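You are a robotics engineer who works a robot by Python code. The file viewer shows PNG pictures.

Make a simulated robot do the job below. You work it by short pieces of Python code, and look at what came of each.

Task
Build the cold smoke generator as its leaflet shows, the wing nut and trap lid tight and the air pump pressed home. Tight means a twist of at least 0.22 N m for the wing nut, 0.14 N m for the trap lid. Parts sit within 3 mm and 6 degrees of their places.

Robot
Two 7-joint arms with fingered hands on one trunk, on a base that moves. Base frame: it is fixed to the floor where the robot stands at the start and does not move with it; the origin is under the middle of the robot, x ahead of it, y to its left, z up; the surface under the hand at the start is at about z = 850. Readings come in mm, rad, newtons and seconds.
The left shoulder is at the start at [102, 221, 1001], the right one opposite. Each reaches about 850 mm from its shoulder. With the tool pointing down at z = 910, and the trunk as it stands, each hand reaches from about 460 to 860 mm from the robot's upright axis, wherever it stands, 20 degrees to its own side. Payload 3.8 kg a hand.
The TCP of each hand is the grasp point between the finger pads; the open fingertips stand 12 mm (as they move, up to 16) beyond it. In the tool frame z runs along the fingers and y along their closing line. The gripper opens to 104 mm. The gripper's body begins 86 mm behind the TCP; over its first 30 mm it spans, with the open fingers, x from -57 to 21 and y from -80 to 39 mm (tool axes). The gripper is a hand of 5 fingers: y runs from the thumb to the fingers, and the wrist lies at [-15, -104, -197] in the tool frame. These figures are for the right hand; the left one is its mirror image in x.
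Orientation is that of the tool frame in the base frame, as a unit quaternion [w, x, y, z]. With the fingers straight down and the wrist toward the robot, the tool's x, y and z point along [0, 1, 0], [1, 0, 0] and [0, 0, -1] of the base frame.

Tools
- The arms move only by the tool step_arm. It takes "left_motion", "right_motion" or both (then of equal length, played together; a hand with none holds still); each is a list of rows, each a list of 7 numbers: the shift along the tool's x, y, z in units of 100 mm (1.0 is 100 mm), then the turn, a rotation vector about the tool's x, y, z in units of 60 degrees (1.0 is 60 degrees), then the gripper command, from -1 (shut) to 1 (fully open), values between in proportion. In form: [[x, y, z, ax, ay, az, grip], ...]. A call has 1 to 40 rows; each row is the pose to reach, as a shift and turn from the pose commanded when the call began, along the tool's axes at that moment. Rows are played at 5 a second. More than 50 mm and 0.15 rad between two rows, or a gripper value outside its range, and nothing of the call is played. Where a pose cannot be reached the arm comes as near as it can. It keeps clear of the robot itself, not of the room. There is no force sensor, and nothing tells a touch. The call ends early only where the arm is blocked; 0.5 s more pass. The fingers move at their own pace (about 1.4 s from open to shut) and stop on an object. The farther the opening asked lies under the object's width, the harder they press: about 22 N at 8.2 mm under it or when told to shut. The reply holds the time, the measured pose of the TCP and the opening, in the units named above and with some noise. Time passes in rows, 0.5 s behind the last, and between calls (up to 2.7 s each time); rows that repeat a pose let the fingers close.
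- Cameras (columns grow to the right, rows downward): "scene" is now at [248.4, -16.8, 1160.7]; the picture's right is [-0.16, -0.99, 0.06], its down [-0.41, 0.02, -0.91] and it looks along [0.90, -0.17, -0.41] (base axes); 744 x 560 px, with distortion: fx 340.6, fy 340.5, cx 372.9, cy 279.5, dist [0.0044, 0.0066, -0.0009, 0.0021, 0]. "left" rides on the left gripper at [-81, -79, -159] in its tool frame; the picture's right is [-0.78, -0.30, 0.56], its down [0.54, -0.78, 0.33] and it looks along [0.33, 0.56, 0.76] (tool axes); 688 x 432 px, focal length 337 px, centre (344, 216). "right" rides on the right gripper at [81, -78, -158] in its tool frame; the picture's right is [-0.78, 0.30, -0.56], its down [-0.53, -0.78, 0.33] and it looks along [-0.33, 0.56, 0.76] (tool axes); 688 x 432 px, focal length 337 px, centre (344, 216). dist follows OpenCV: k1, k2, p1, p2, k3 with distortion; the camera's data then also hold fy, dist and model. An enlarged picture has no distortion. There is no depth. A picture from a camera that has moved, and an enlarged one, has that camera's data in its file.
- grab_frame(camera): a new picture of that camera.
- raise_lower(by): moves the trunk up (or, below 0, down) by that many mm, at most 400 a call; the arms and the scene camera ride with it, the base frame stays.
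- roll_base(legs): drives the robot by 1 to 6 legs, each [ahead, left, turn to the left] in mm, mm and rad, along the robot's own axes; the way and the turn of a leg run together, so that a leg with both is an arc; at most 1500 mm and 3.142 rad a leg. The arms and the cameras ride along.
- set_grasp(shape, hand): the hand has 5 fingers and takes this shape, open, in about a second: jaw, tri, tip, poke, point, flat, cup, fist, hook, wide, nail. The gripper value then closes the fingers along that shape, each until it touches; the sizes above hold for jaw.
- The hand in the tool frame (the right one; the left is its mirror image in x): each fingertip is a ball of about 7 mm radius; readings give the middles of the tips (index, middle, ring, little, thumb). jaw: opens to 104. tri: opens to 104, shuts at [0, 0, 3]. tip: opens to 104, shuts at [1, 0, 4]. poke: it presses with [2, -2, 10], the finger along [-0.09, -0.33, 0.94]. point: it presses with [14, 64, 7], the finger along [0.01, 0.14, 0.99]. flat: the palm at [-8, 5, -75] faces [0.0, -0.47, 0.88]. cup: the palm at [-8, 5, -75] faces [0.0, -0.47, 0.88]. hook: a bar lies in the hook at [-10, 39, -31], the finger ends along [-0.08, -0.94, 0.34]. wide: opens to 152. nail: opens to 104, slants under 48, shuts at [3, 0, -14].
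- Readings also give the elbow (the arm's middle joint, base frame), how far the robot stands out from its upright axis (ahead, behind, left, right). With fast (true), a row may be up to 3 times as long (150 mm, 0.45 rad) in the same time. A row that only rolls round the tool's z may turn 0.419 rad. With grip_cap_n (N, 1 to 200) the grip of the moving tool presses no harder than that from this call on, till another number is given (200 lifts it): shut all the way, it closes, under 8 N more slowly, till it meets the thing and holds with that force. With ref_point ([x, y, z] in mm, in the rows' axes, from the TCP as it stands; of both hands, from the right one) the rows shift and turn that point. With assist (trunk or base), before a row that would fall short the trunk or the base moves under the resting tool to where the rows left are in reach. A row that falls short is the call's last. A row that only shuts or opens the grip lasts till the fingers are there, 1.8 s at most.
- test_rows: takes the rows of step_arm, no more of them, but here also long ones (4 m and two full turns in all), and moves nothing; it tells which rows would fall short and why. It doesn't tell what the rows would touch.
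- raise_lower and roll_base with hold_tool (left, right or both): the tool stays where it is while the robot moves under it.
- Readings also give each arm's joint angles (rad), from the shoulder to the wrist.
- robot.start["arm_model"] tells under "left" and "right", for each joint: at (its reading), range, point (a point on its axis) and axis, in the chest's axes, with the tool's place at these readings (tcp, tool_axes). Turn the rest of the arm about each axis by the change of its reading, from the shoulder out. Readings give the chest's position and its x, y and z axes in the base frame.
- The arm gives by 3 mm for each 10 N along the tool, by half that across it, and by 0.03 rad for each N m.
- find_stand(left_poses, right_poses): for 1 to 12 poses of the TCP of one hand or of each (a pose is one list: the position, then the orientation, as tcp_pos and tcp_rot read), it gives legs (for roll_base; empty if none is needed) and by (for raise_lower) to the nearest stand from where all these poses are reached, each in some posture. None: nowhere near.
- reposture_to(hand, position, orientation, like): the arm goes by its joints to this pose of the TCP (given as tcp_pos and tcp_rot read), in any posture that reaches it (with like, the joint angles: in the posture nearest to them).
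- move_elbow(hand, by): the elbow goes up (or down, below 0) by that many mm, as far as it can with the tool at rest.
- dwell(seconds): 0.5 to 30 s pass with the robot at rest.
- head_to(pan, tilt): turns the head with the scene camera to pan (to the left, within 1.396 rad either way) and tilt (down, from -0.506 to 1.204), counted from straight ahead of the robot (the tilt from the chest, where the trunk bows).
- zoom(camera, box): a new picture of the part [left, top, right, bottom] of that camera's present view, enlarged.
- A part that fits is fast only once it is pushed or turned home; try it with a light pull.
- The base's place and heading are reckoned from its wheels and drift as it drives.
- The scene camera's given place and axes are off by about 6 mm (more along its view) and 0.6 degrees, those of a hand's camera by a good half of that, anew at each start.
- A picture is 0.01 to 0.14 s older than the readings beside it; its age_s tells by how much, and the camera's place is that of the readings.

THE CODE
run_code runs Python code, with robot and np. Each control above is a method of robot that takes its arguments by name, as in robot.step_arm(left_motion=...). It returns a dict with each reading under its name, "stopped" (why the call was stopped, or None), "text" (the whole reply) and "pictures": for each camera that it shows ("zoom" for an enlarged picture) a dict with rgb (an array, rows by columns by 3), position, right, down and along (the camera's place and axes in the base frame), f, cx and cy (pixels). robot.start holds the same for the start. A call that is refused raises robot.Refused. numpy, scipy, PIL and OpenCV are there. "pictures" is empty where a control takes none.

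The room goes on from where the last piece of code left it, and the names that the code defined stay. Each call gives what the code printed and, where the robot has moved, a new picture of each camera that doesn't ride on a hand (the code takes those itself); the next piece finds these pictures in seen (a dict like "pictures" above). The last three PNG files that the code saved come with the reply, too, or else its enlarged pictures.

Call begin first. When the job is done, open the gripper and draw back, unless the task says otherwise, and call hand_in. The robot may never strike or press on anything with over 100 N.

Request:
begin()

```text
The code runs in /workdir/runs/start0.
clock: 0.0
left_tcp_pos: [476.3, 102.8, 1168.4]
left_tcp_rot: [-0.001, 0.706, 0.708, -0.001]
left_gripper_width: 103.6
left_shape: jaw
left_fingertips: [[-5.4, 58.8, 2.3], [10.8, 58.9, 4.7], [27.3, 59.5, 0.0], [43.0, 57.0, -19.0], [0.0, -59.0, 2.4]]
left_joint angles: [2.457, 0.583, -1.087, 1.649, 1.527, -2.011, 1.04]
left_elbow: [314.9, 360.1, 1145.6]
right_tcp_pos: [440.7, -318.4, 1176.1]
right_tcp_rot: [0.001, 0.707, 0.707, 0.0]
right_gripper_width: 103.9
right_shape: jaw
right_fingertips: [[5.6, 58.2, 2.8], [-11.0, 59.0, 4.2], [-28.1, 58.9, 0.2], [-42.9, 57.2, -19.2], [0.0, -59.1, 2.5]]
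right_joint angles: [2.571, 1.131, -1.148, 1.703, -1.497, 2.011, -2.55]
right_elbow: [211.9, -472.9, 1102.4]
trunk travel left (down, up): [-100.0, 356.0]
robot x, y, heading: [-0.2, 1.5, 0.002]
stands out: [552.0, 316.0, 437.0, 546.0]
chest position: [64.5, 0.8, 1015.0]
chest axes: [[0.9459, 0.0, -0.3246], [0.0, 1.0, 0.0], [0.3246, 0.0, 0.9459]]
head pan, tilt: [-0.173, 0.096]
at 0 s; pictures: scene
```

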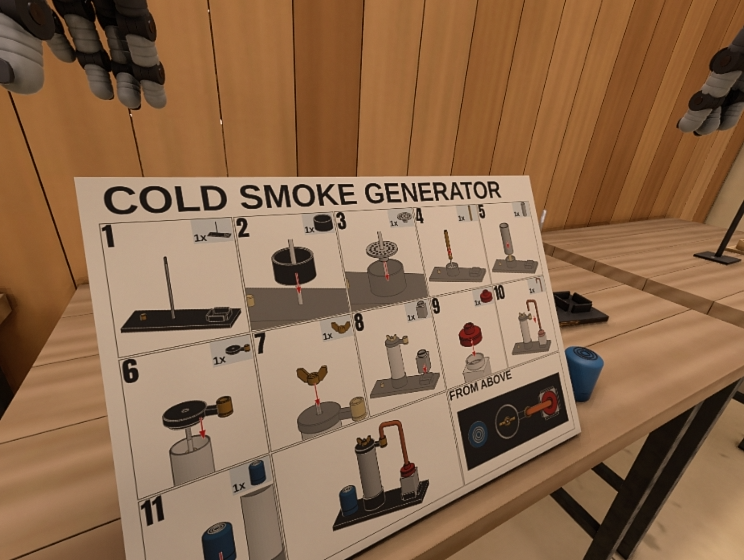

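```python
import numpy as np, cv2
from PIL import Image
print(robot.start.keys())
print(robot.start['arm_model'])
def save(p,name):
    Image.fromarray(p['rgb'].astype(np.uint8)).save(name)
for i,b in enumerate([[90,200,350,390],[320,190,560,370],[100,330,370,560]]):
    r=robot.zoom(camera='scene',box=b)
    p=r['pictures']['zoom']
    print(p['rgb'].shape)
    save(p,f'z{i}.png')
```

```text
dict_keys(['stopped', 'text', 'clock', 'left_tcp_pos', 'left_tcp_rot', 'left_gripper_width', 'left_shape', 'left_fingertips', 'left_joint angles', 'left_elbow', 'right_tcp_pos', 'right_tcp_rot', 'right_gripper_width', 'right_shape', 'right_fingertips', 'right_joint angles', 'right_elbow', 'trunk travel left (down, up)', 'robot x, y, heading', 'stands out', 'chest position', 'chest axes', 'head pan, tilt', 'pictures', 'arm_model'])
{'left': {'at': [2.45812, 0.58259, -1.08664, 1.64934, 1.52646, -2.0101, 1.04004], 'range': [[-1.15192, 2.96706], [-0.40143, 2.56563], [-2.56563, 2.56563], [0.03491, 2.51327], [-2.86234, 2.86234], [-2.00713, 2.00713], [-3.00197, 3.00197]], 'point': [[39.6, 152.1, 0.2], [39.6, 221.2, 0.2], [85.8, 269.3, 56.9], [192.0, 359.9, 209.1], [197.4, 292.6, 294.7], [176.3, 118.6, 432.7], [221.8, 118.6, 401.8]], 'axis': [[0.0, -1.0, 0.0], [-0.7756, 0.0, 0.6313], [-0.5272, -0.5501, -0.6476], [0.8481, -0.3887, -0.3601], [0.0948, 0.78, -0.6186], [-0.4832, -0.5072, -0.7136], [-0.8281, 0.0001, 0.5607]], 'slides': [False, False, False, False, False, False, False], 'tcp': [339.0, 103.6, 279.9], 'tool_axes': [[-0.0006, 1.0, -0.0011], [0.9461, 0.0009, 0.3239], [0.3239, -0.0008, -0.9461]]}, 'right': {'at': [2.57174, 1.13167, -1.14825, 1.70414, -1.49697, 2.00992, -2.55062], 'range': [[-1.15192, 2.96706], [-0.40143, 2.56563], [-2.56563, 2.56563], [0.03491, 2.51327], [-2.86234, 2.86234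], [-2.00713, 2.00713], [-3.00197, 3.00197]], 'point': [[39.6, -152.0, 0.2], [39.6, -221.0, 0.2], [59.7, -300.3, 31.5], [109.5, -473.9, 131.8], [123.8, -445.9, 236.3], [139.1, -333.4, 428.2], [184.6, -333.4, 397.4]], 'axis': [[0.0, -1.0, 0.0], [0.8421, 0.0, -0.5393], [0.2292, -0.9051, 0.358], [-0.9682, -0.1743, 0.1792], [0.0685, 0.5046, 0.8606], [-0.3113, 0.8304, -0.4622], [0.8288, -0.0007, -0.5595]], 'slides': [False, False, False, False, False, False, False], 'tcp': [302.0, -318.6, 275.6], 'tool_axes': [[0.0006, 1.0, -0.0004], [0.9457, -0.0004, 0.3252], [0.3252, -0.0006, -0.9457]]}}
(564, 744, 3)
(564, 744, 3)
(564, 744, 3)
at 0 s; pictures: z0.png, z1.png, z2.png
```

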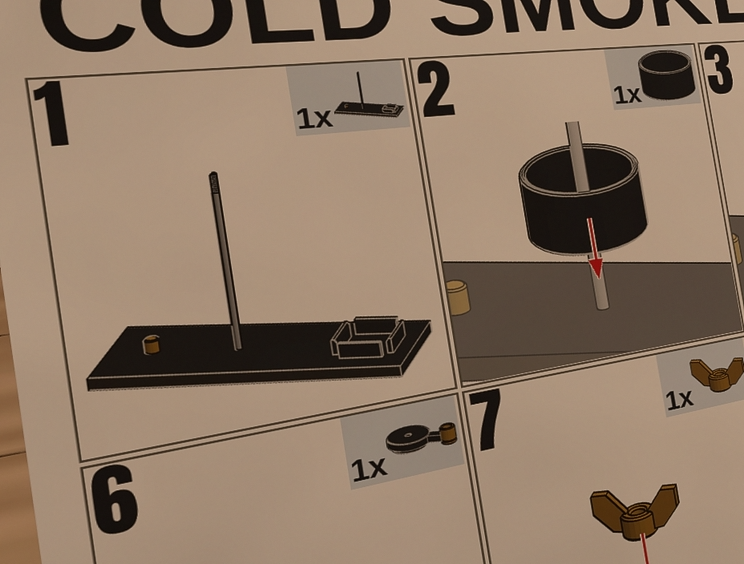

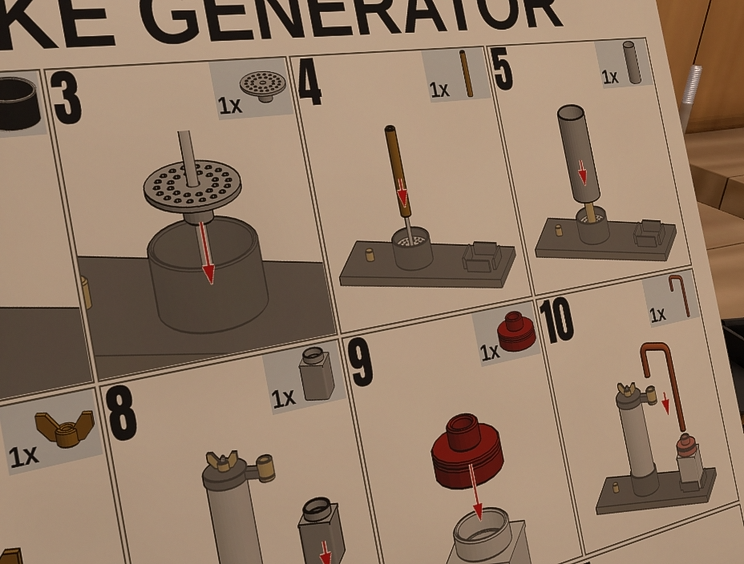

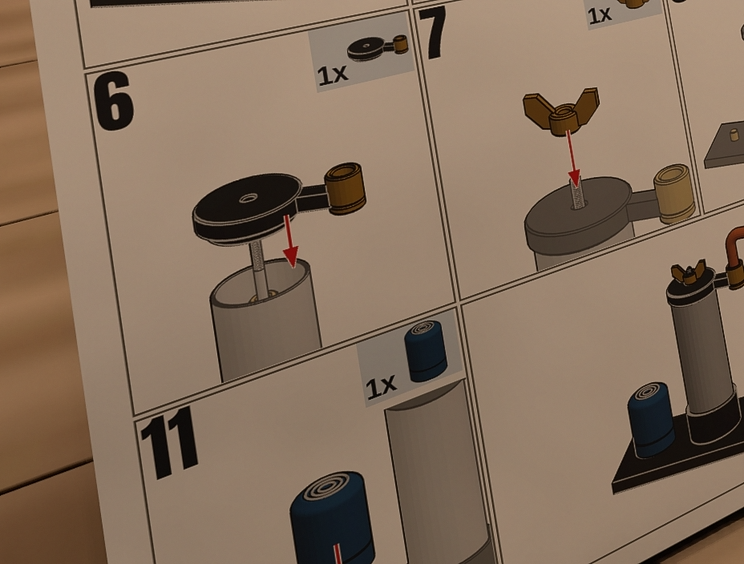

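```python
r=robot.head_to(pan=-0.173,tilt=0.4)
print(r['text'])
print({k:v for k,v in r['pictures'].get('scene',{}).items() if k!='rgb'})
```

```text
clock: 1.2
left_tcp_pos: [476.3, 102.7, 1168.5]
left_tcp_rot: [-0.001, 0.706, 0.708, -0.001]
left_gripper_width: 103.6
left_shape: jaw
left_fingertips: [[-5.4, 58.8, 2.3], [10.8, 58.9, 4.7], [27.3, 59.5, 0.0], [43.0, 57.0, -19.0], [0.0, -59.0, 2.4]]
left_joint angles: [2.457, 0.583, -1.087, 1.649, 1.527, -2.011, 1.04]
left_elbow: [314.9, 360.1, 1145.6]
right_tcp_pos: [440.7, -318.4, 1176.1]
right_tcp_rot: [0.001, 0.707, 0.707, 0.0]
right_gripper_width: 103.9
right_shape: jaw
right_fingertips: [[5.6, 58.2, 2.8], [-11.0, 59.0, 4.2], [-28.1, 58.9, 0.2], [-42.9, 57.2, -19.2], [0.0, -59.1, 2.5]]
right_joint angles: [2.571, 1.131, -1.148, 1.703, -1.497, 2.011, -2.55]
right_elbow: [211.9, -472.9, 1102.4]
trunk travel left (down, up): [-100.0, 356.0]
robot x, y, heading: [-0.2, 1.5, 0.002]
stands out: [552.0, 316.0, 437.0, 546.0]
chest position: [64.4, 0.8, 1015.0]
chest axes: [[0.9459, 0.0, -0.3245], [0.0, 1.0, 0.0001], [0.3245, -0.0001, 0.9459]]
head pan, tilt: [-0.173, 0.401]
{}
at 1 s; pictures: scene
```

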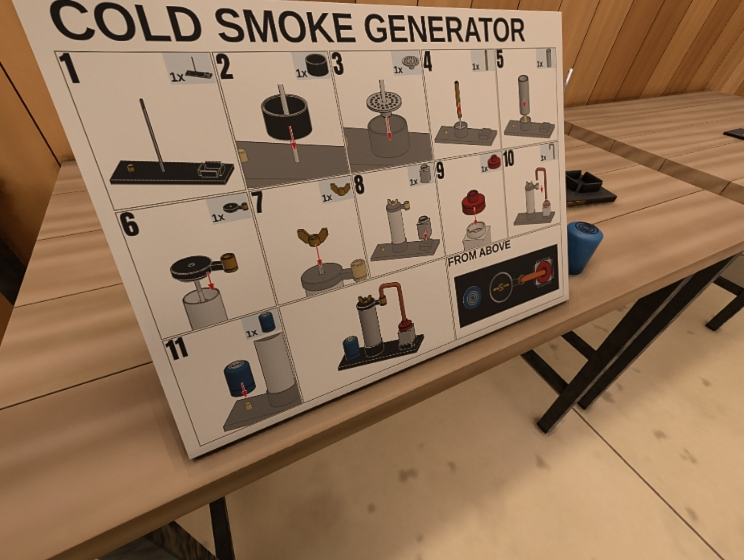

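```python
for i,b in enumerate([[310,265,450,385],[440,230,570,340],[350,145,570,280]]):
    r=robot.zoom(camera='scene',box=b)
    p=r['pictures']['zoom']
    save(p,f'z{i}.png')
print({k:v for k,v in seen['scene'].items() if k!='rgb'})
```

```text
{'position': array([ 238.8,  -16.9, 1132.3]), 'right': array([-0.1627, -0.9851,  0.0558]), 'down': array([-0.6623,  0.0671, -0.7462]), 'along': array([ 0.7313, -0.1583, -0.6634]), 'f': 340.6, 'cx': 372.9, 'cy': 279.5, 'fy': 340.5, 'dist': array([ 0.0044,  0.0066, -0.0009,  0.0021,  0.    ]), 'model': 'radial', 'age_s': 0.031}
at 1 s; pictures: z0.png, z1.png, z2.png
```

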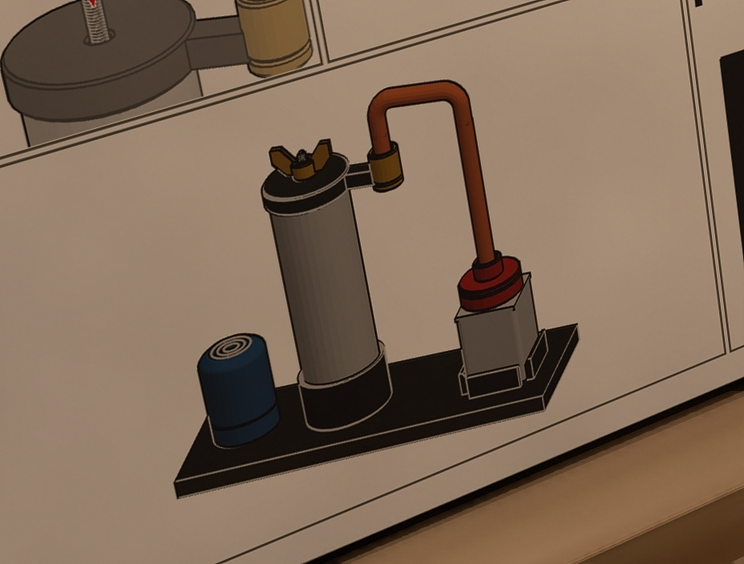

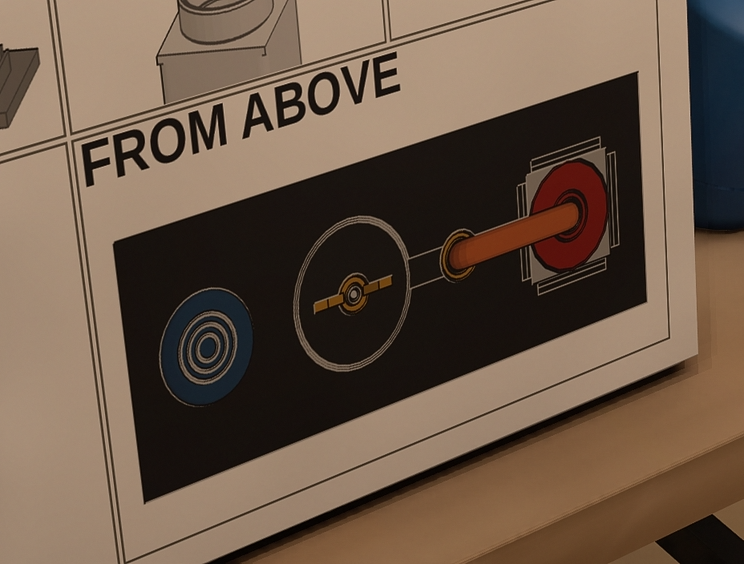

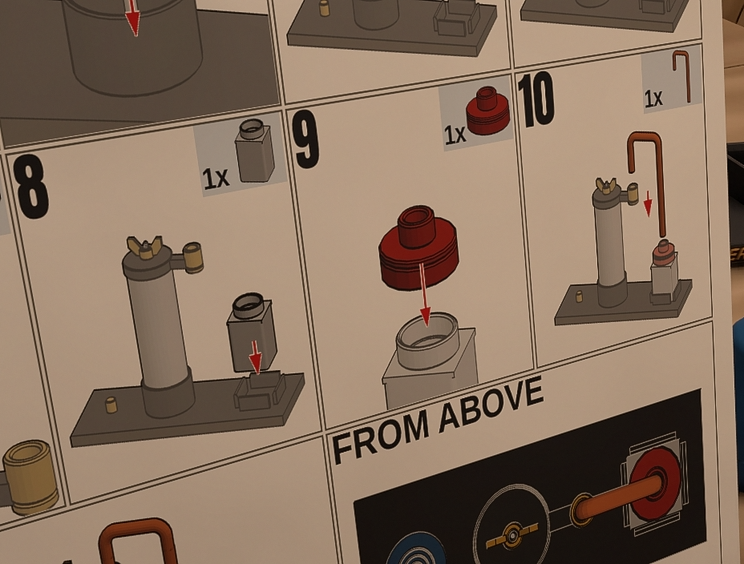

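```python
r=robot.zoom(camera='scene',box=[160,300,320,450]); save(r['pictures']['zoom'],'z0.png')
r=robot.grab_frame(camera='left'); save(r['pictures']['left'],'z1.png')
r=robot.grab_frame(camera='right'); save(r['pictures']['right'],'z2.png')
r=robot.head_to(pan=-0.8,tilt=0.3)
```

```text
at 3 s; pictures: scene, z0.png, z1.png, z2.png
```

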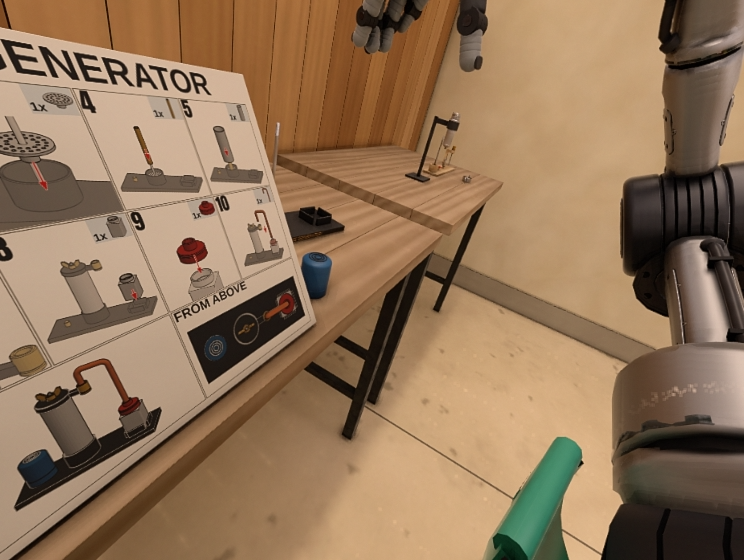

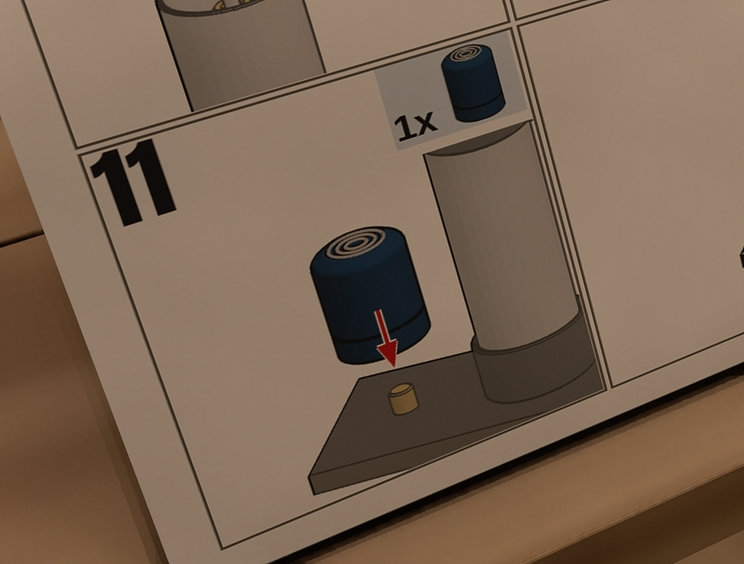

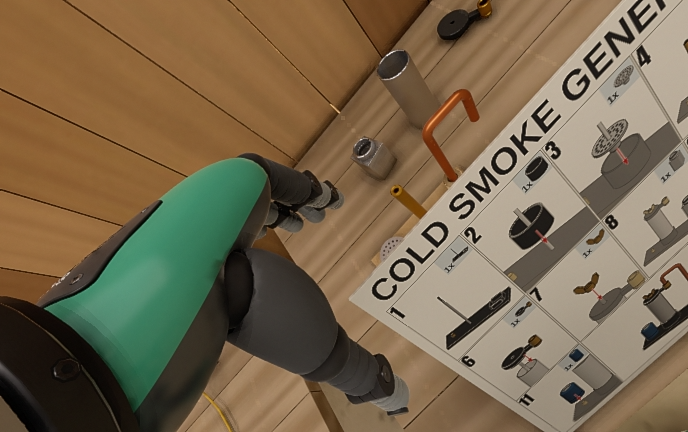

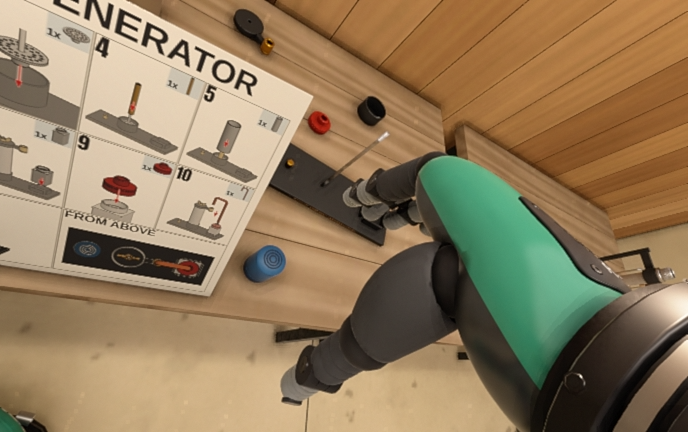

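```python
from scipy.spatial.transform import Rotation as Rot
np.set_printoptions(precision=3,suppress=True,linewidth=150)
def ray(p,u,v):
    fy=p.get('fy',p['f'])
    if 'dist' in p and p['dist'] is not None and np.any(p['dist']):
        K=np.array([[p['f'],0,p['cx']],[0,fy,p['cy']],[0,0,1]])
        x,y=cv2.undistortPoints(np.array([[[u,v]]],float),K,np.array(p['dist'],float))[0,0]
    else:
        x,y=(u-p['cx'])/p['f'],(v-p['cy'])/fy
    d=x*np.array(p['right'])+y*np.array(p['down'])+np.array(p['along'])
    return np.array(p['position'],float),d/np.linalg.norm(d)
def onz(p,u,v,z):
    o,d=ray(p,u,v); return o+d*(z-o[2])/d[2]
def proj(p,X):
    X=np.atleast_2d(np.array(X,float))-p['position']
    c=np.stack([X@p['right'],X@p['down'],X@p['along']],1)
    fy=p.get('fy',p['f'])
    K=np.array([[p['f'],0,p['cx']],[0,fy,p['cy']],[0,0,1]])
    d=np.array(p['dist'],float) if 'dist' in p and p['dist'] is not None else np.zeros(5)
    return cv2.projectPoints(c.reshape(-1,1,3),np.zeros(3),np.zeros(3),K,d)[0].reshape(-1,2)
def tri(obs):
    A=np.zeros((3,3));b=np.zeros(3);rs=[]
    for p,u,v in obs:
        o,d=ray(p,u,v);M=np.eye(3)-np.outer(d,d);A+=M;b+=M@o;rs.append((o,M))
    X=np.linalg.solve(A,b)
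    return X,[float(np.linalg.norm(M@(X-o))) for o,M in rs]
def qR(q): return Rot.from_quat([q[1],q[2],q[3],q[0]]).as_matrix()
def Rq(R):
    q=Rot.from_matrix(R).as_quat(); return [float(q[3]),float(q[0]),float(q[1]),float(q[2])]
def grab(c):
    return robot.grab_frame(camera=c)['pictures'][c]
def zoom(c,box):
    return robot.zoom(camera=c,box=[int(b) for b in box])['pictures']['zoom']
S0=seen['scene']
L0=grab('left');R0=grab('right')
r=robot.raise_lower(by=300); print(r['text'])
r=robot.head_to(pan=-0.15,tilt=0.7)
```

```text
clock: 7.0
left_tcp_pos: [477.4, 103.0, 1467.3]
left_tcp_rot: [0.0, 0.706, 0.708, 0.0]
left_gripper_width: 103.6
left_shape: jaw
left_fingertips: [[-5.4, 58.8, 2.3], [10.8, 58.9, 4.7], [27.3, 59.5, 0.0], [43.0, 57.0, -19.0], [0.0, -59.0, 2.4]]
left_joint angles: [1.883, 0.436, -0.915, 1.459, 1.168, -2.009, 0.829]
left_elbow: [265.8, 322.9, 1429.5]
right_tcp_pos: [439.5, -319.4, 1476.0]
right_tcp_rot: [0.002, 0.707, 0.707, 0.003]
right_gripper_width: 103.8
right_shape: jaw
right_fingertips: [[5.6, 58.2, 2.8], [-11.0, 59.0, 4.2], [-28.1, 58.9, 0.2], [-42.9, 57.2, -19.2], [0.0, -59.1, 2.5]]
right_joint angles: [1.958, 0.995, -0.972, 1.557, -1.735, 1.93, -2.655]
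right_elbow: [175.0, -452.3, 1409.7]
trunk travel left (down, up): [-400.0, 56.0]
robot x, y, heading: [-0.2, 1.5, 0.002]
stands out: [553.0, 316.0, 403.0, 527.0]
chest position: [-25.8, -0.2, 1329.7]
chest axes: [[0.9999, 0.0, -0.0105], [0.0, 1.0, 0.0001], [0.0105, -0.0001, 0.9999]]
head pan, tilt: [-0.798, 0.302]
at 8 s; pictures: scene
```

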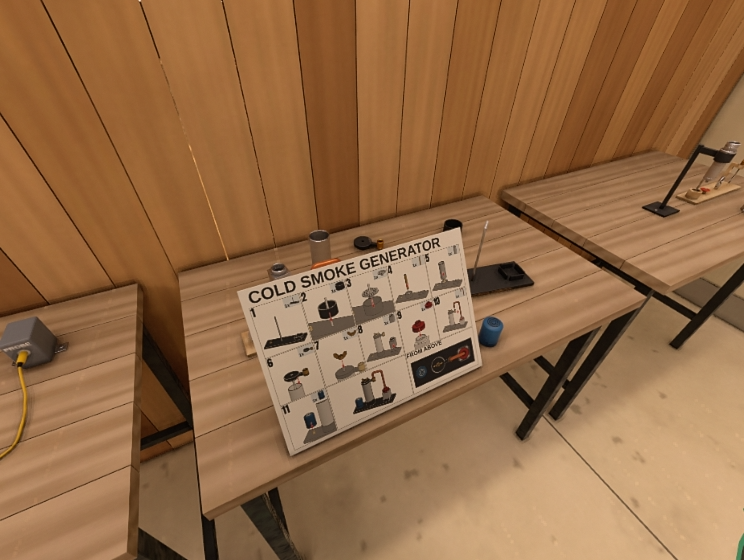

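```python
S1=seen['scene']
print({k:v for k,v in S1.items() if k!='rgb'})
L1=grab('left');R1=grab('right')
save(L1,'z0.png');save(R1,'z1.png')
for n,(u,v) in dict(tFL=(204,518),tFR=(648,296),tBL=(178,272),tBR=(490,194),lBL=(290,455),lBR=(481,367),pump=(489,340),base=(525,278),rod=(474,279)).items():
    print(n,onz(S1,u,v,850))
```

```text
{'position': array([  93. ,  -13.5, 1467.8]), 'right': array([-0.151, -0.989,  0.002]), 'down': array([-0.644,  0.097, -0.759]), 'along': array([ 0.75 , -0.116, -0.651]), 'f': 340.6, 'cx': 372.9, 'cy': 279.5, 'fy': 340.5, 'dist': array([ 0.004,  0.007, -0.001,  0.002,  0.   ]), 'model': 'radial', 'age_s': 0.053}
tFL [288.912 217.655 850.   ]
tFR [ 630.778 -823.755  850.   ]
tBL [919.619 422.619 850.   ]
tBR [1244.942 -654.751  850.   ]
lBL [362.407  90.608 850.   ]
lBR [ 485.283 -308.291  850.   ]
pump [ 552.641 -355.141  850.   ]
base [ 747.168 -543.771  850.   ]
rod [ 764.396 -401.858  850.   ]
at 8 s; pictures: z0.png, z1.png
```

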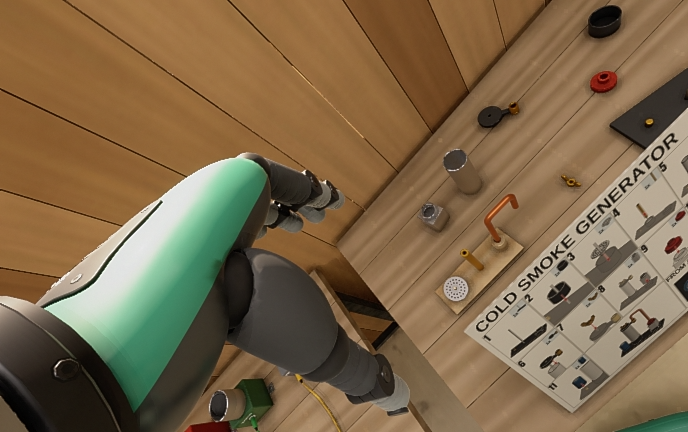

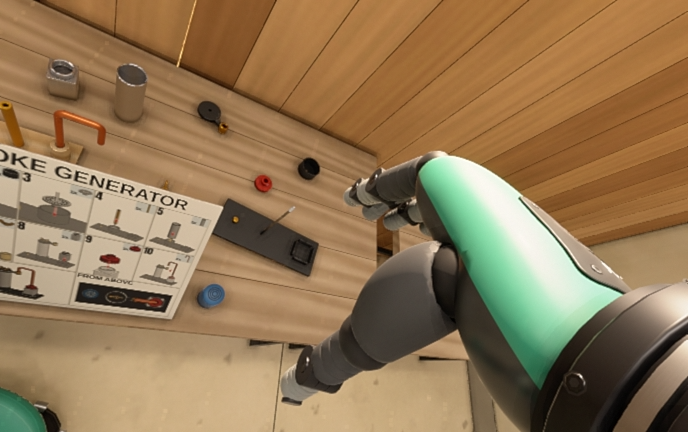

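```python
Za=zoom('left',[410,130,560,320]);save(Za,'z0.png')
Zb=zoom('left',[470,0,688,200]);save(Zb,'z1.png')
Zc=zoom('right',[170,140,340,320]);save(Zc,'z2.png')
print(Za['rgb'].shape,{k:v for k,v in Za.items() if k!='rgb'})
```

```text
(432, 688, 3) {'position': array([ 397.6,   22.1, 1626.1]), 'right': array([-0.294, -0.777, -0.556]), 'down': array([-0.776,  0.534, -0.335]), 'along': array([ 0.557,  0.334, -0.76 ]), 'f': 766.0, 'cx': 23.4, 'cy': 195.5, 'age_s': 0.025}
at 8 s; pictures: z0.png, z1.png, z2.png
```

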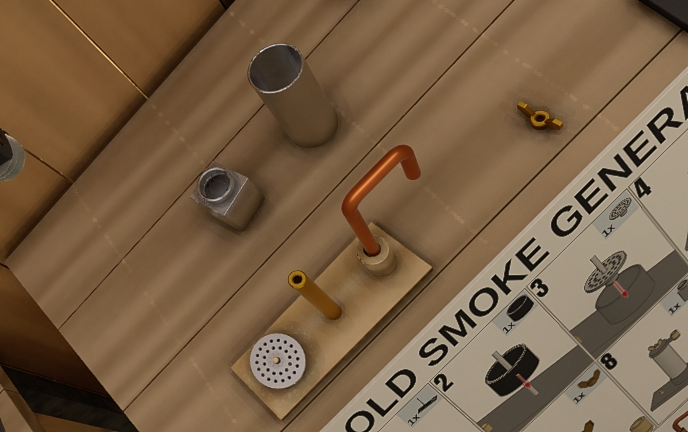

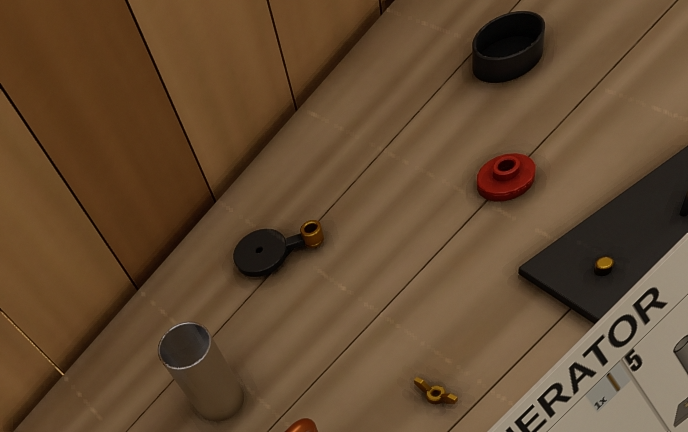

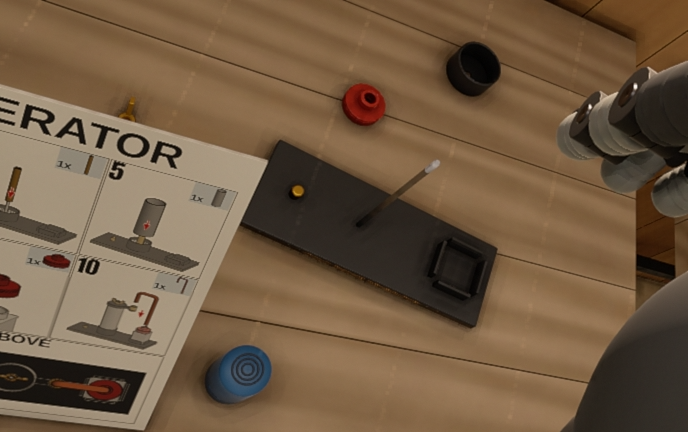

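```python
print('leaf TL',tri([(S1,237,290),(L1,465,331),(L0,349,297)]))
print('leaf TR',tri([(S1,461,228),(R1,224,207),(R0,314,95),(S0,243,73)]))
print('leaf BR',tri([(S1,481,367),(R1,174,319),(R0,209,296),(S0,315,325)]))
print('leaf BL',tri([(S1,290,455),(L1,572,412)]))
print('rod top',tri([(S1,486,222),(Zc,435,164),(R0,386,134),(S0,277,124)]))
print('rod bot',tri([(Zc,361,223),(R0,323,184)]))
print('nipple',tri([(Zc,297,190),(R0,290,162),(Zb,604,263)]))
print('red top',tri([(Zc,370,98),(Zb,506,164),(R0,322,119)]))
print('cup top',tri([(Zc,478,63),(Zb,508,33),(R0,374,106)]))
print('cap hole',tri([(Zb,259,249),(R1,209,110),(R0,247,20)]))
print('tube top',tri([(Za,275,68),(R1,131,73),(L0,393,65),(S1,319,235)]))
print('jar top',tri([(Za,216,185),(R1,62,68),(L0,363,148)]))
print('brass top',tri([(Za,297,278),(R1,6,106),(L0,396,190)]))
print('pump top',tri([(Zc,247,367),(R0,272,261),(S1,492,323)]))
print('grate',onz(Za,277,360,890), 'wing',onz(Za,540,118,860))
for u,v in [(280,140),(497,249),(474,326)]: print('base',onz(Zc,u,v,862))
for u,v in [(232,366),(281,419),(432,266),(374,223)]: print('rack',onz(Za,u,v,860))
```

```text
leaf TL (array([ 483.13 ,  127.755, 1133.181]), [1.8025530512705348, 2.82453410176515, 1.8688915751393298])
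leaf TR (array([ 613.316, -262.505, 1121.893]), [0.9030965662404958, 2.7473711601894424, 3.5566994795427624, 5.186967336066361])
leaf BR (array([ 476.029, -306.18 ,  862.211]), [3.9549391879979967, 3.7650675269566083, 2.9682999996613235, 3.2085048855465295])
leaf BL (array([346.003,  86.015, 887.186]), [1.6740674563100222, 1.6740674563099913])
rod top (array([ 727.701, -378.522, 1053.556]), [4.451254243059226, 1.9704948965086118, 3.8015666012506997, 4.0420241265645585])
rod bot (array([ 737.492, -382.139,  865.922]), [1.7406999310574323, 1.7406999310573914])
nipple (array([ 721.798, -308.096,  882.971]), [2.0626032518543473, 1.4069765915629449, 1.5167673528569072])
red top (array([ 865.467, -324.854,  874.08 ]), [2.2926976230726863, 2.070469110698524, 3.847340764754427])
cup top (array([ 986.369, -410.982,  887.923]), [2.2320045419608356, 2.715775281447576, 4.912546425787135])
cap hole (array([ 951.098, -111.667,  873.357]), [1.2226290547511034, 2.329584809504921, 3.45999857997906])
tube top (array([818.314,  12.838, 995.958]), [2.30077312071024, 2.8586127788507376, 5.463300625624712, 4.780711989502575])
jar top (array([790.284, 125.373, 918.656]), [2.2398976833438935, 2.4485006089030668, 0.23402161522833761])
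brass top (array([637.771,  95.313, 981.783]), [1.4749164435857955, 1.2826311250404328, 0.21879811932467969])
pump top (array([ 542.002, -344.432,  918.117]), [1.9332025827087378, 3.56663804769782, 3.460671752003293])
grate [609.879 160.316 890.   ] wing [ 701.755 -147.974  860.   ]
base [ 771.672 -271.535  862.   ]
base [ 799.344 -536.705  862.   ]
base [ 703.066 -545.805  862.   ]
rack [633.963 209.033 860.   ]
rack [567.508 189.163 860.   ]
rack [629.181  -0.348 860.   ]
rack [692.043  19.853 860.   ]
at 8 s; pictures: none, as the robot has not moved
```

```python
AM=robot.start['arm_model']
def fk(hand,q,cp,cR):
    m=AM[hand]; R=np.eye(3); t=np.zeros(3); pts=[];axs=[]
    for i in range(7):
        p=np.array(m['point'][i]);a=np.array(m['axis'][i]);a=a/np.linalg.norm(a)
        pts.append(R@p+t);axs.append(R@a)
        Ri=Rot.from_rotvec(a*(q[i]-m['at'][i])).as_matrix()
        t=t+R@(p-Ri@p);R=R@Ri
    tcp=R@np.array(m['tcp'])+t; Rt=R@np.array(m['tool_axes']).T
    return cR@tcp+cp, cR@Rt, np.array(pts)@cR.T+cp, np.array(axs)@cR.T
def chest(r): return np.array(r['chest position']),np.array(r['chest axes']).T
r=robot.head_to(pan=0,tilt=1.2)
for h in ['left','right']:
    p,R,pts,axs=fk(h,r[h+'_joint angles'],*chest(r))
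    print(p,r[h+'_tcp_pos'],r[h+'_elbow']);print(R);print(pts); print((pts[-3:]-p)@R, axs[-3:]@R)
```

```text
[ 475.454  103.583 1468.31 ] [476.6, 103.7, 1468.8] [265.8, 322.9, 1429.5]
[[-0.002  1.    -0.   ]
 [ 1.     0.002 -0.001]
 [-0.001 -0.    -1.   ]]
[[  12.598  152.    1329.115]
 [  12.598  221.1   1329.122]
 [  88.42   257.919 1352.739]
 [ 269.455  322.768 1428.029]
 [ 318.903  267.497 1507.935]
 [ 371.024  118.509 1665.57 ]
 [ 404.058  118.521 1621.598]]
[[ 164.157 -156.262  -39.741]
 [  14.946 -104.415 -197.255]
 [  14.936  -71.379 -153.288]] [[ 0.669 -0.232  0.706]
 [-0.674 -0.59   0.444]
 [-0.    -0.602 -0.799]]
[ 439.607 -319.399 1476.256] [439.5, -318.5, 1476.0] [175.5, -452.7, 1407.5]
[[ 0.002  1.    -0.   ]
 [ 1.    -0.001  0.001]
 [ 0.001 -0.    -1.   ]]
[[  12.598 -152.1   1329.085]
 [  12.598 -221.1   1329.078]
 [  57.221 -294.355 1346.81 ]
 [ 174.239 -451.883 1411.363]
 [ 235.828 -431.261 1499.051]
 [ 335.235 -334.384 1673.536]
 [ 368.234 -334.348 1629.608]]
[[-112.154 -203.62   -22.825]
 [ -14.966 -104.416 -197.258]
 [ -14.919  -71.403 -153.341]] [[ 0.436  0.445 -0.782]
 [ 0.884 -0.373  0.281]
 [ 0.     0.602  0.799]]
at 10 s; pictures: scene
```

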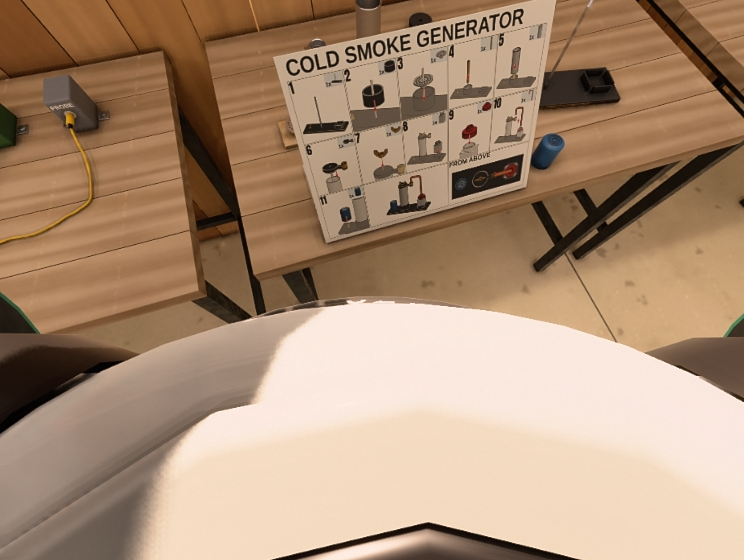

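```python
RD=r
GR={'left':1.0,'right':1.0}
def upd(r):
    global RD
    RD=r
    if r.get('stopped'): print('STOPPED:',r['stopped'])
    return r
def pose(h,r=None):
    r=r or RD
    return np.array(r[h+'_tcp_pos'],float),qR(r[h+'_tcp_rot'])
for i in range(5):
    r=upd(robot.dwell(seconds=0.5)); print(r['right_tcp_pos'],r['right_tcp_rot'],r['right_joint angles'],r['robot x, y, heading'])
r=robot.grab_frame(camera='right'); print(r['text']); print(r.keys())
p=r['pictures']['right'];print({k:(v.tolist() if hasattr(v,'tolist') else v) for k,v in p.items() if k!='rgb'})
S2=seen['scene']
for n,(u,v) in dict(LtFR=(206,293),LtFL=(43,333),tFL=(255,278),t2=(744,129)).items(): print(n,onz(S2,u,v,850))
for n,(u,v) in dict(leg1=(537,270),leg2=(577,257)).items(): print(n,onz(S2,u,v,0))
r=upd(robot.head_to(pan=-0.1,tilt=-0.1))
```

```text
[439.6, -318.5, 1476.0] [0.0, 0.707, 0.707, 0.0] [1.96, 0.99, -0.974, 1.548, -1.735, 1.936, -2.656] [-0.2, 1.5, 0.002]
[439.7, -318.5, 1476.0] [0.0, 0.707, 0.707, 0.0] [1.962, 0.99, -0.974, 1.548, -1.735, 1.936, -2.656] [-0.2, 1.5, 0.002]
[439.6, -318.5, 1476.1] [0.0, 0.707, 0.707, 0.0] [1.962, 0.988, -0.974, 1.548, -1.735, 1.937, -2.656] [-0.2, 1.5, 0.002]
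[439.6, -318.5, 1476.1] [0.0, 0.707, 0.707, 0.0] [1.962, 0.988, -0.974, 1.548, -1.735, 1.937, -2.656] [-0.2, 1.5, 0.002]
[439.6, -318.5, 1476.1] [0.0, 0.707, 0.707, 0.0] [1.962, 0.988, -0.974, 1.548, -1.735, 1.937, -2.656] [-0.2, 1.5, 0.002]
taken
dict_keys(['stopped', 'text', 'taken', 'pictures'])
{'position': [361.5, -238.3, 1634.7], 'right': [0.2943, -0.7765, 0.5572], 'down': [-0.777, -0.5339, -0.3337], 'along': [0.5565, -0.3348, -0.7604], 'f': 336.9, 'cx': 344.0, 'cy': 216.0, 'age_s': 0.047}
LtFR [256.646 300.069 850.   ]
LtFL [184.463 565.369 850.   ]
tFL [285.554 215.417 850.   ]
t2 [ 624.334 -789.425  850.   ]
leg1 [ 650.175 -742.076    0.   ]
leg2 [ 714.2   -934.715    0.   ]
at 14 s; pictures: scene
```

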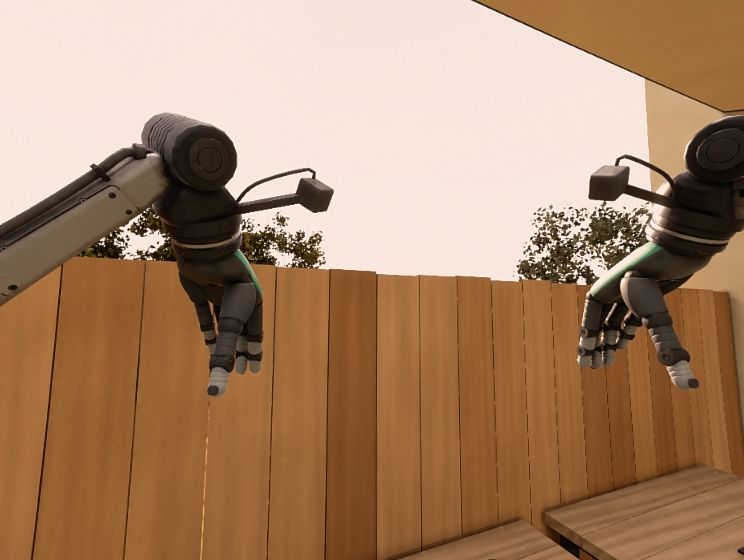

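```python
def Rz(a): return Rot.from_rotvec([0,0,a]).as_matrix()
def Rx(a): return Rot.from_rotvec([a,0,0]).as_matrix()
def Ry(a): return Rot.from_rotvec([0,a,0]).as_matrix()
D=np.pi/180
RDOWN=np.array([[0,1,0],[1,0,0],[0,0,-1.]])
def ori(h,yaw,tilt=0,pitch=0):
    # yaw: heading of tool y (deg); tilt: about tool y so that index/camera side goes up; pitch about tool x
    s=1 if h=='right' else -1
    return Rz(yaw*D)@RDOWN@Ry(s*tilt*D)@Rx(pitch*D)
print(ori('right',0,30), ori('left',0,30))
def mkrows(p0,R0,way,g0,v=35.,w=0.12):
    # way: list of (p,R,g); returns rows relative to (p0,R0)
    rows=[];pa,Ra,ga=p0,R0,g0
    for p,R,g in way:
        p=np.array(p,float)
        rv=Rot.from_matrix(Ra.T@R).as_rotvec()
        n=max(1,int(np.ceil(np.linalg.norm(p-pa)/v)),int(np.ceil(np.linalg.norm(rv)/w)))
        for i in range(1,n+1):
            s=i/n
            pi=pa+(p-pa)*s;Ri=Ra@Rot.from_rotvec(rv*s).as_matrix()
            rows.append([*(R0.T@(pi-p0)/100),*(Rot.from_matrix(R0.T@Ri).as_rotvec()/(np.pi/3)),ga+(g-ga)*s])
        pa,Ra,ga=p,R,g
    return [[float(x) for x in r] for r in rows]
def mv(h,p=None,R=None,g=None,v=35.,w=0.12,test=False,quiet=False,**kw):
    p0,R0=pose(h)
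    p=p0 if p is None else np.array(p,float); R=R0 if R is None else R
    g=GR[h] if g is None else g
    rows=mkrows(p0,R0,[(p,R,g)],GR[h],v,w)
    if test:
        t=robot.test_rows(**{h+'_motion':rows[-40:] if len(rows)<=40 else rows[1::2]+[rows[-1]]}); print(t['text']); return t
    assert len(rows)<=40,len(rows)
    r=upd(robot.step_arm(**{h+'_motion':rows},**kw)); GR[h]=g
    p1,R1_=pose(h)
    if not quiet: print(h,'at',p1,'err',p1-p,'rot err %.4f'%Rot.from_matrix(R.T@R1_).magnitude(),'w',r[h+'_gripper_width'],'q',r[h+'_joint angles'])
    return r
def grip(h,g,n=1,**kw):
    r=upd(robot.step_arm(**{h+'_motion':[[0,0,0,0,0,0,float(g)]]*n},**kw)); GR[h]=g
    print(h,'w',r[h+'_gripper_width'],r[h+'_fingertips'],r[h+'_tcp_pos'])
    return r
def gw(w): return float(np.clip(w/52.-1,-1,1))
mv('right',[470,-150,1476],ori('right',60),test=True)
```

```text
[[ 0.     1.     0.   ]
 [ 0.866  0.     0.5  ]
 [ 0.5    0.    -0.866]] [[ 0.     1.     0.   ]
 [ 0.866  0.    -0.5  ]
 [-0.5    0.    -0.866]]
right hand would fall short: row 6, 7, 8, 9 (row 6: joint 7 at its end (1 is at the shoulder); short by 19.0 mm and 0.122 rad; another posture of the arm reaches the last pose; with assist the robot looks for a place from which the rows are in reach)
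right fingertips at the last pose, as now bent (base frame): [[494.0, -97.0, 1473.0], [509.0, -105.0, 1472.0], [524.0, -113.0, 1476.0], [536.0, -122.0, 1495.0], [440.0, -201.0, 1474.0]]
at 14 s; pictures: scene
```

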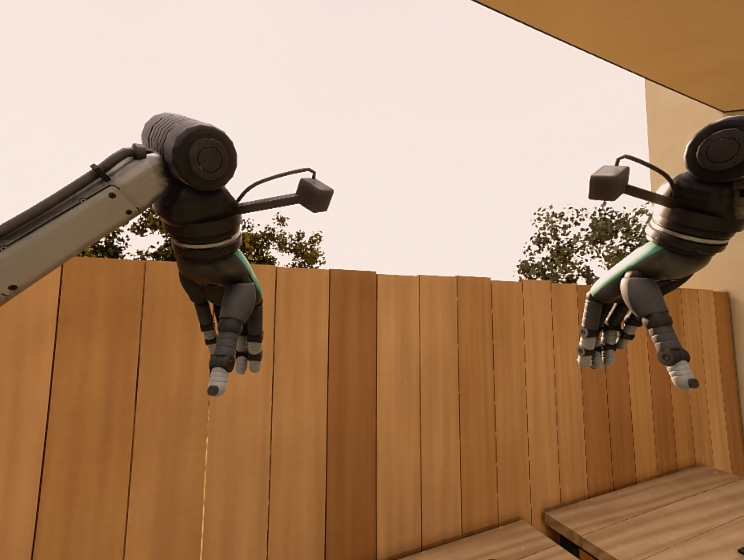

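```python
mv('left',[400,100,1440],ori('left',-65),test=True)
```

```text
every row is in reach
left fingertips at the last pose, as now bent (base frame): [[418.0, 45.0, 1437.0], [434.0, 51.0, 1436.0], [450.0, 57.0, 1440.0], [462.0, 66.0, 1459.0], [374.0, 153.0, 1438.0]]
at 14 s; pictures: scene
```

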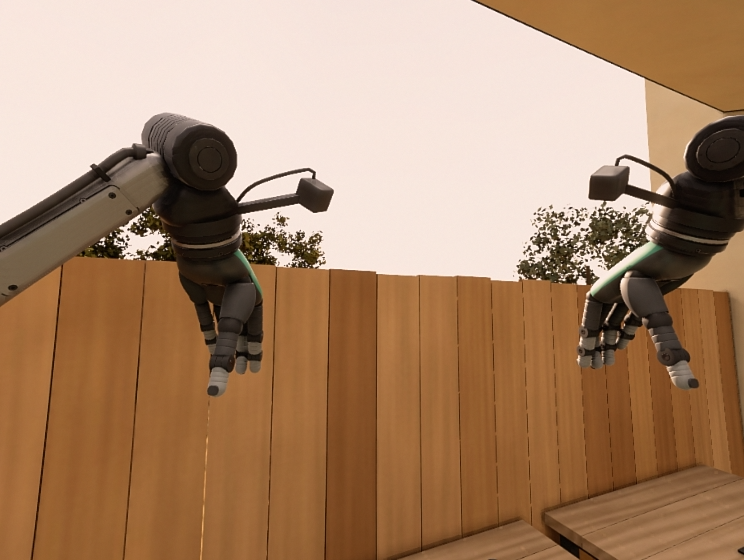

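```python
mv('left',[400,100,1440],ori('left',-68))
S=grab('scene')
c=proj(S,pose('left')[0]+[0,0,35])[0];print(c)
def zc(cam,X,half=60,P=None):
    P=P or grab(cam)
    c=proj(P,X)[0]; H,W=P['rgb'].shape[:2]; hw=half*W/H
    x0=np.clip(c[0]-hw,0,W-2*hw);y0=np.clip(c[1]-half,0,H-2*half)
    return zoom(cam,[x0,y0,x0+2*hw,y0+2*half])
def sheet(ims,name,cols=3,scale=1.0):
    ims=[i['rgb'] if isinstance(i,dict) else i for i in ims]
    ims=[cv2.resize(np.ascontiguousarray(i).astype(np.uint8),None,fx=scale,fy=scale,interpolation=cv2.INTER_AREA) if scale!=1 else i for i in ims]
    H=max(i.shape[0] for i in ims);W=max(i.shape[1] for i in ims)
    rows=(len(ims)+cols-1)//cols
    out=np.zeros((rows*H,cols*W,3),np.uint8)
    for k,i in enumerate(ims): out[k//cols*H:k//cols*H+i.shape[0],k%cols*W:k%cols*W+i.shape[1]]=i
    Image.fromarray(out).save(name)
ims=[]
for sh in ['jaw','tri','tip']:
    upd(robot.set_grasp(shape=sh,hand='left'));GR['left']=1
    for w in [80,55,12]:
        grip('left',gw(w))
        ims.append(zc('scene',pose('left')[0]+[0,0,40],85))
sheet(ims,'z0.png',3,0.6)
```

```text
left at [ 399.8  100.8 1439. ] err [-0.2  0.8 -1. ] rot err 0.0045 w 103.6 q [1.716, 0.641, -0.785, 1.611, 1.826, -1.78, -0.052]
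[205.207 400.934]
left w 79.7 [[-6.3, 45.1, 4.2], [10.6, 47.0, 3.4], [27.5, 48.1, 0.3], [42.5, 48.1, -14.9], [-0.1, -45.8, 3.7]] [399.7, 100.7, 1439.0]
left w 54.8 [[-6.2, 34.6, 5.0], [11.1, 34.2, 3.9], [26.7, 35.3, 0.7], [42.5, 37.0, -11.9], [-0.3, -34.1, 3.2]] [399.7, 100.7, 1439.0]
left w 11.6 [[-6.1, 12.0, 4.0], [11.2, 12.7, 3.7], [27.1, 13.5, 0.7], [43.7, 15.5, -12.0], [0.1, -14.6, 2.9]] [399.7, 100.7, 1439.0]
left w 79.3 [[-9.0, 47.7, 3.7], [8.8, 46.5, 3.9], [24.4, -7.2, -55.2], [35.9, -7.9, -62.0], [-0.2, -46.6, 2.7]] [399.7, 100.7, 1439.0]
left w 54.4 [[-7.6, 34.9, 4.7], [8.9, 34.1, 4.2], [24.4, -7.2, -55.2], [35.9, -7.9, -62.0], [0.0, -34.8, 3.4]] [399.7, 100.7, 1439.0]
left w 12.2 [[-7.9, 10.6, 3.0], [9.2, 11.4, 3.0], [24.5, -6.6, -56.7], [36.8, -7.8, -62.9], [-0.7, -10.7, 1.9]] [399.7, 100.7, 1439.0]
left w 82.7 [[0.1, 48.5, 3.7], [8.5, -2.6, -46.5], [25.4, -7.0, -55.8], [35.5, -7.6, -62.2], [-0.2, -47.0, 3.1]] [399.7, 100.7, 1439.0]
left w 52.8 [[1.1, 32.8, 4.4], [8.5, -2.6, -46.5], [25.4, -7.0, -55.8], [35.5, -7.6, -62.2], [0.1, -34.5, 3.5]] [399.7, 100.7, 1439.0]
left w 11.6 [[-1.7, 11.6, 4.1], [9.2, -4.2, -46.7], [25.4, -7.0, -55.8], [35.5, -7.6, -62.2], [-0.2, -13.4, 2.9]] [399.7, 100.7, 1439.0]
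at 31 s; pictures: scene, z0.png
```

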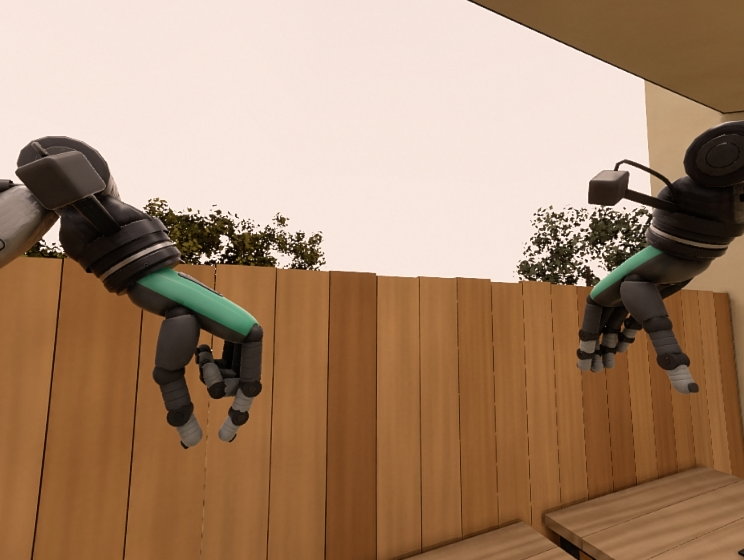

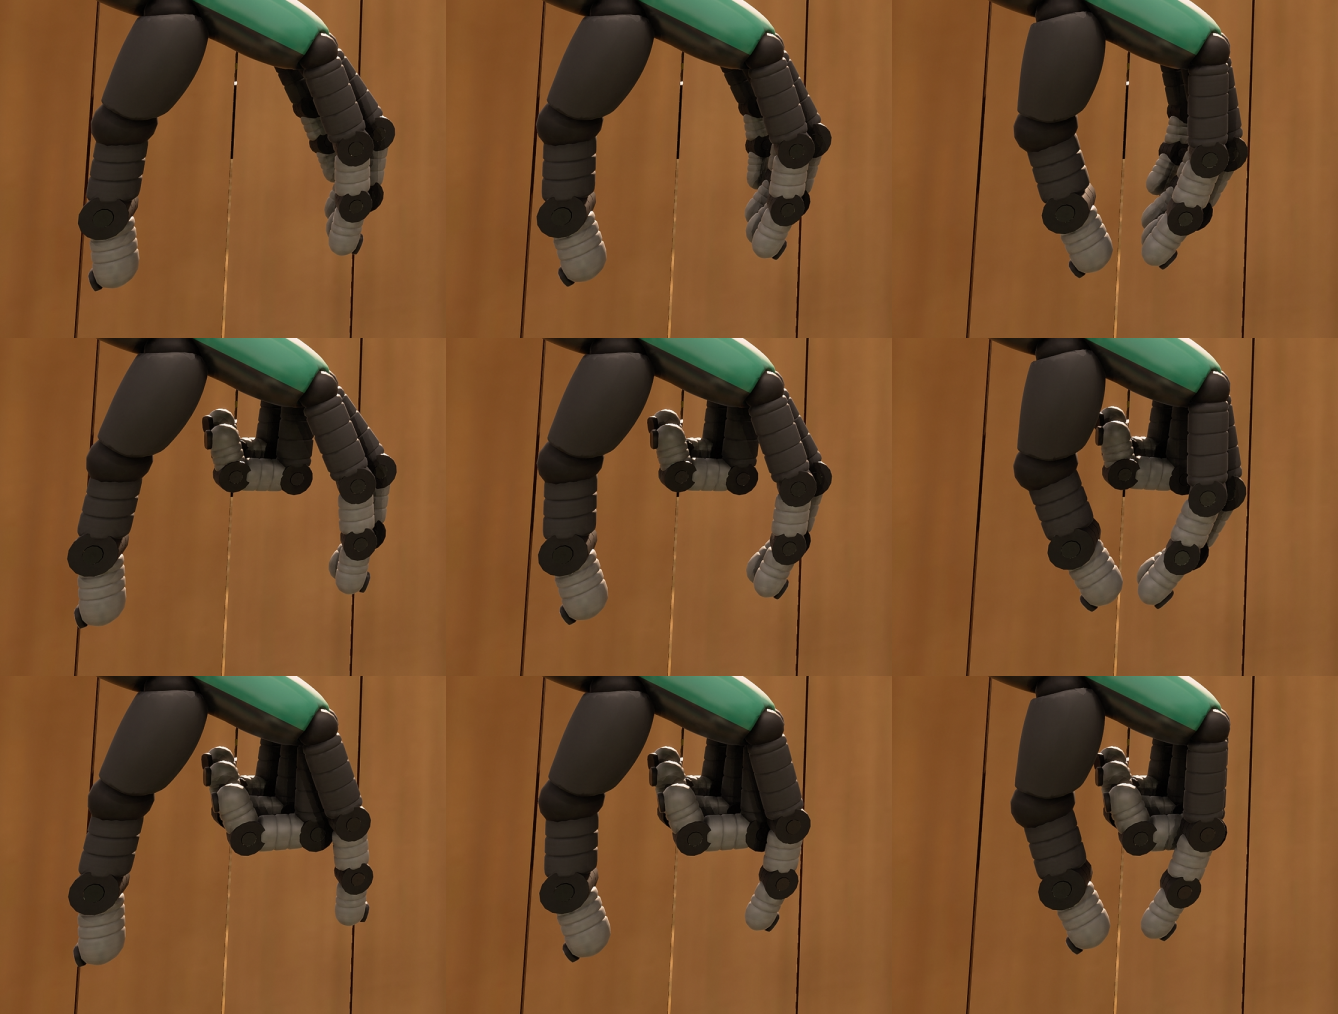

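```python
upd(robot.set_grasp(shape='tri',hand='left'));GR['left']=1
mv('left',[330,150,1400],ori('left',-140,0,0),test=True)
```

```text
every row is in reach
left fingertips at the last pose, as now bent (base frame): [[283.0, 121.0, 1397.0], [291.0, 105.0, 1397.0], [351.0, 135.0, 1457.0], [359.0, 127.0, 1463.0], [375.0, 187.0, 1399.0]]
at 33 s; pictures: scene
```

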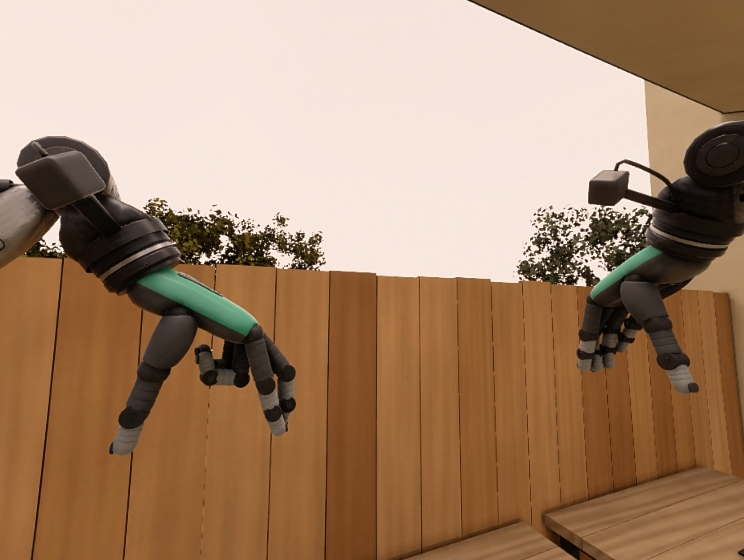

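```python
mv('left',[330,150,1400],ori('left',-140,0,0))
B1=grab('left');save(B1,'z0.png')
mv('left',[330,300,1350],ori('left',-140,0,0))
B2=grab('left');save(B2,'z1.png')
print(B1['position'],B2['position'])
```

```text
left at [ 329.8  149.  1401.3] err [-0.2 -1.   1.3] rot err 0.0078 w 97.3 q [1.857, 0.744, -1.155, 1.541, 2.531, -2.016, -1.159]
left at [ 328.9  299.6 1350.9] err [-1.1 -0.4  0.9] rot err 0.0030 w 97.3 q [2.625, 1.025, -2.311, 1.58, 2.69, -2.011, -1.826]
[ 338.5  261.9 1558.5] [ 337.1  411.7 1509.8]
at 39 s; pictures: scene, z0.png, z1.png
```

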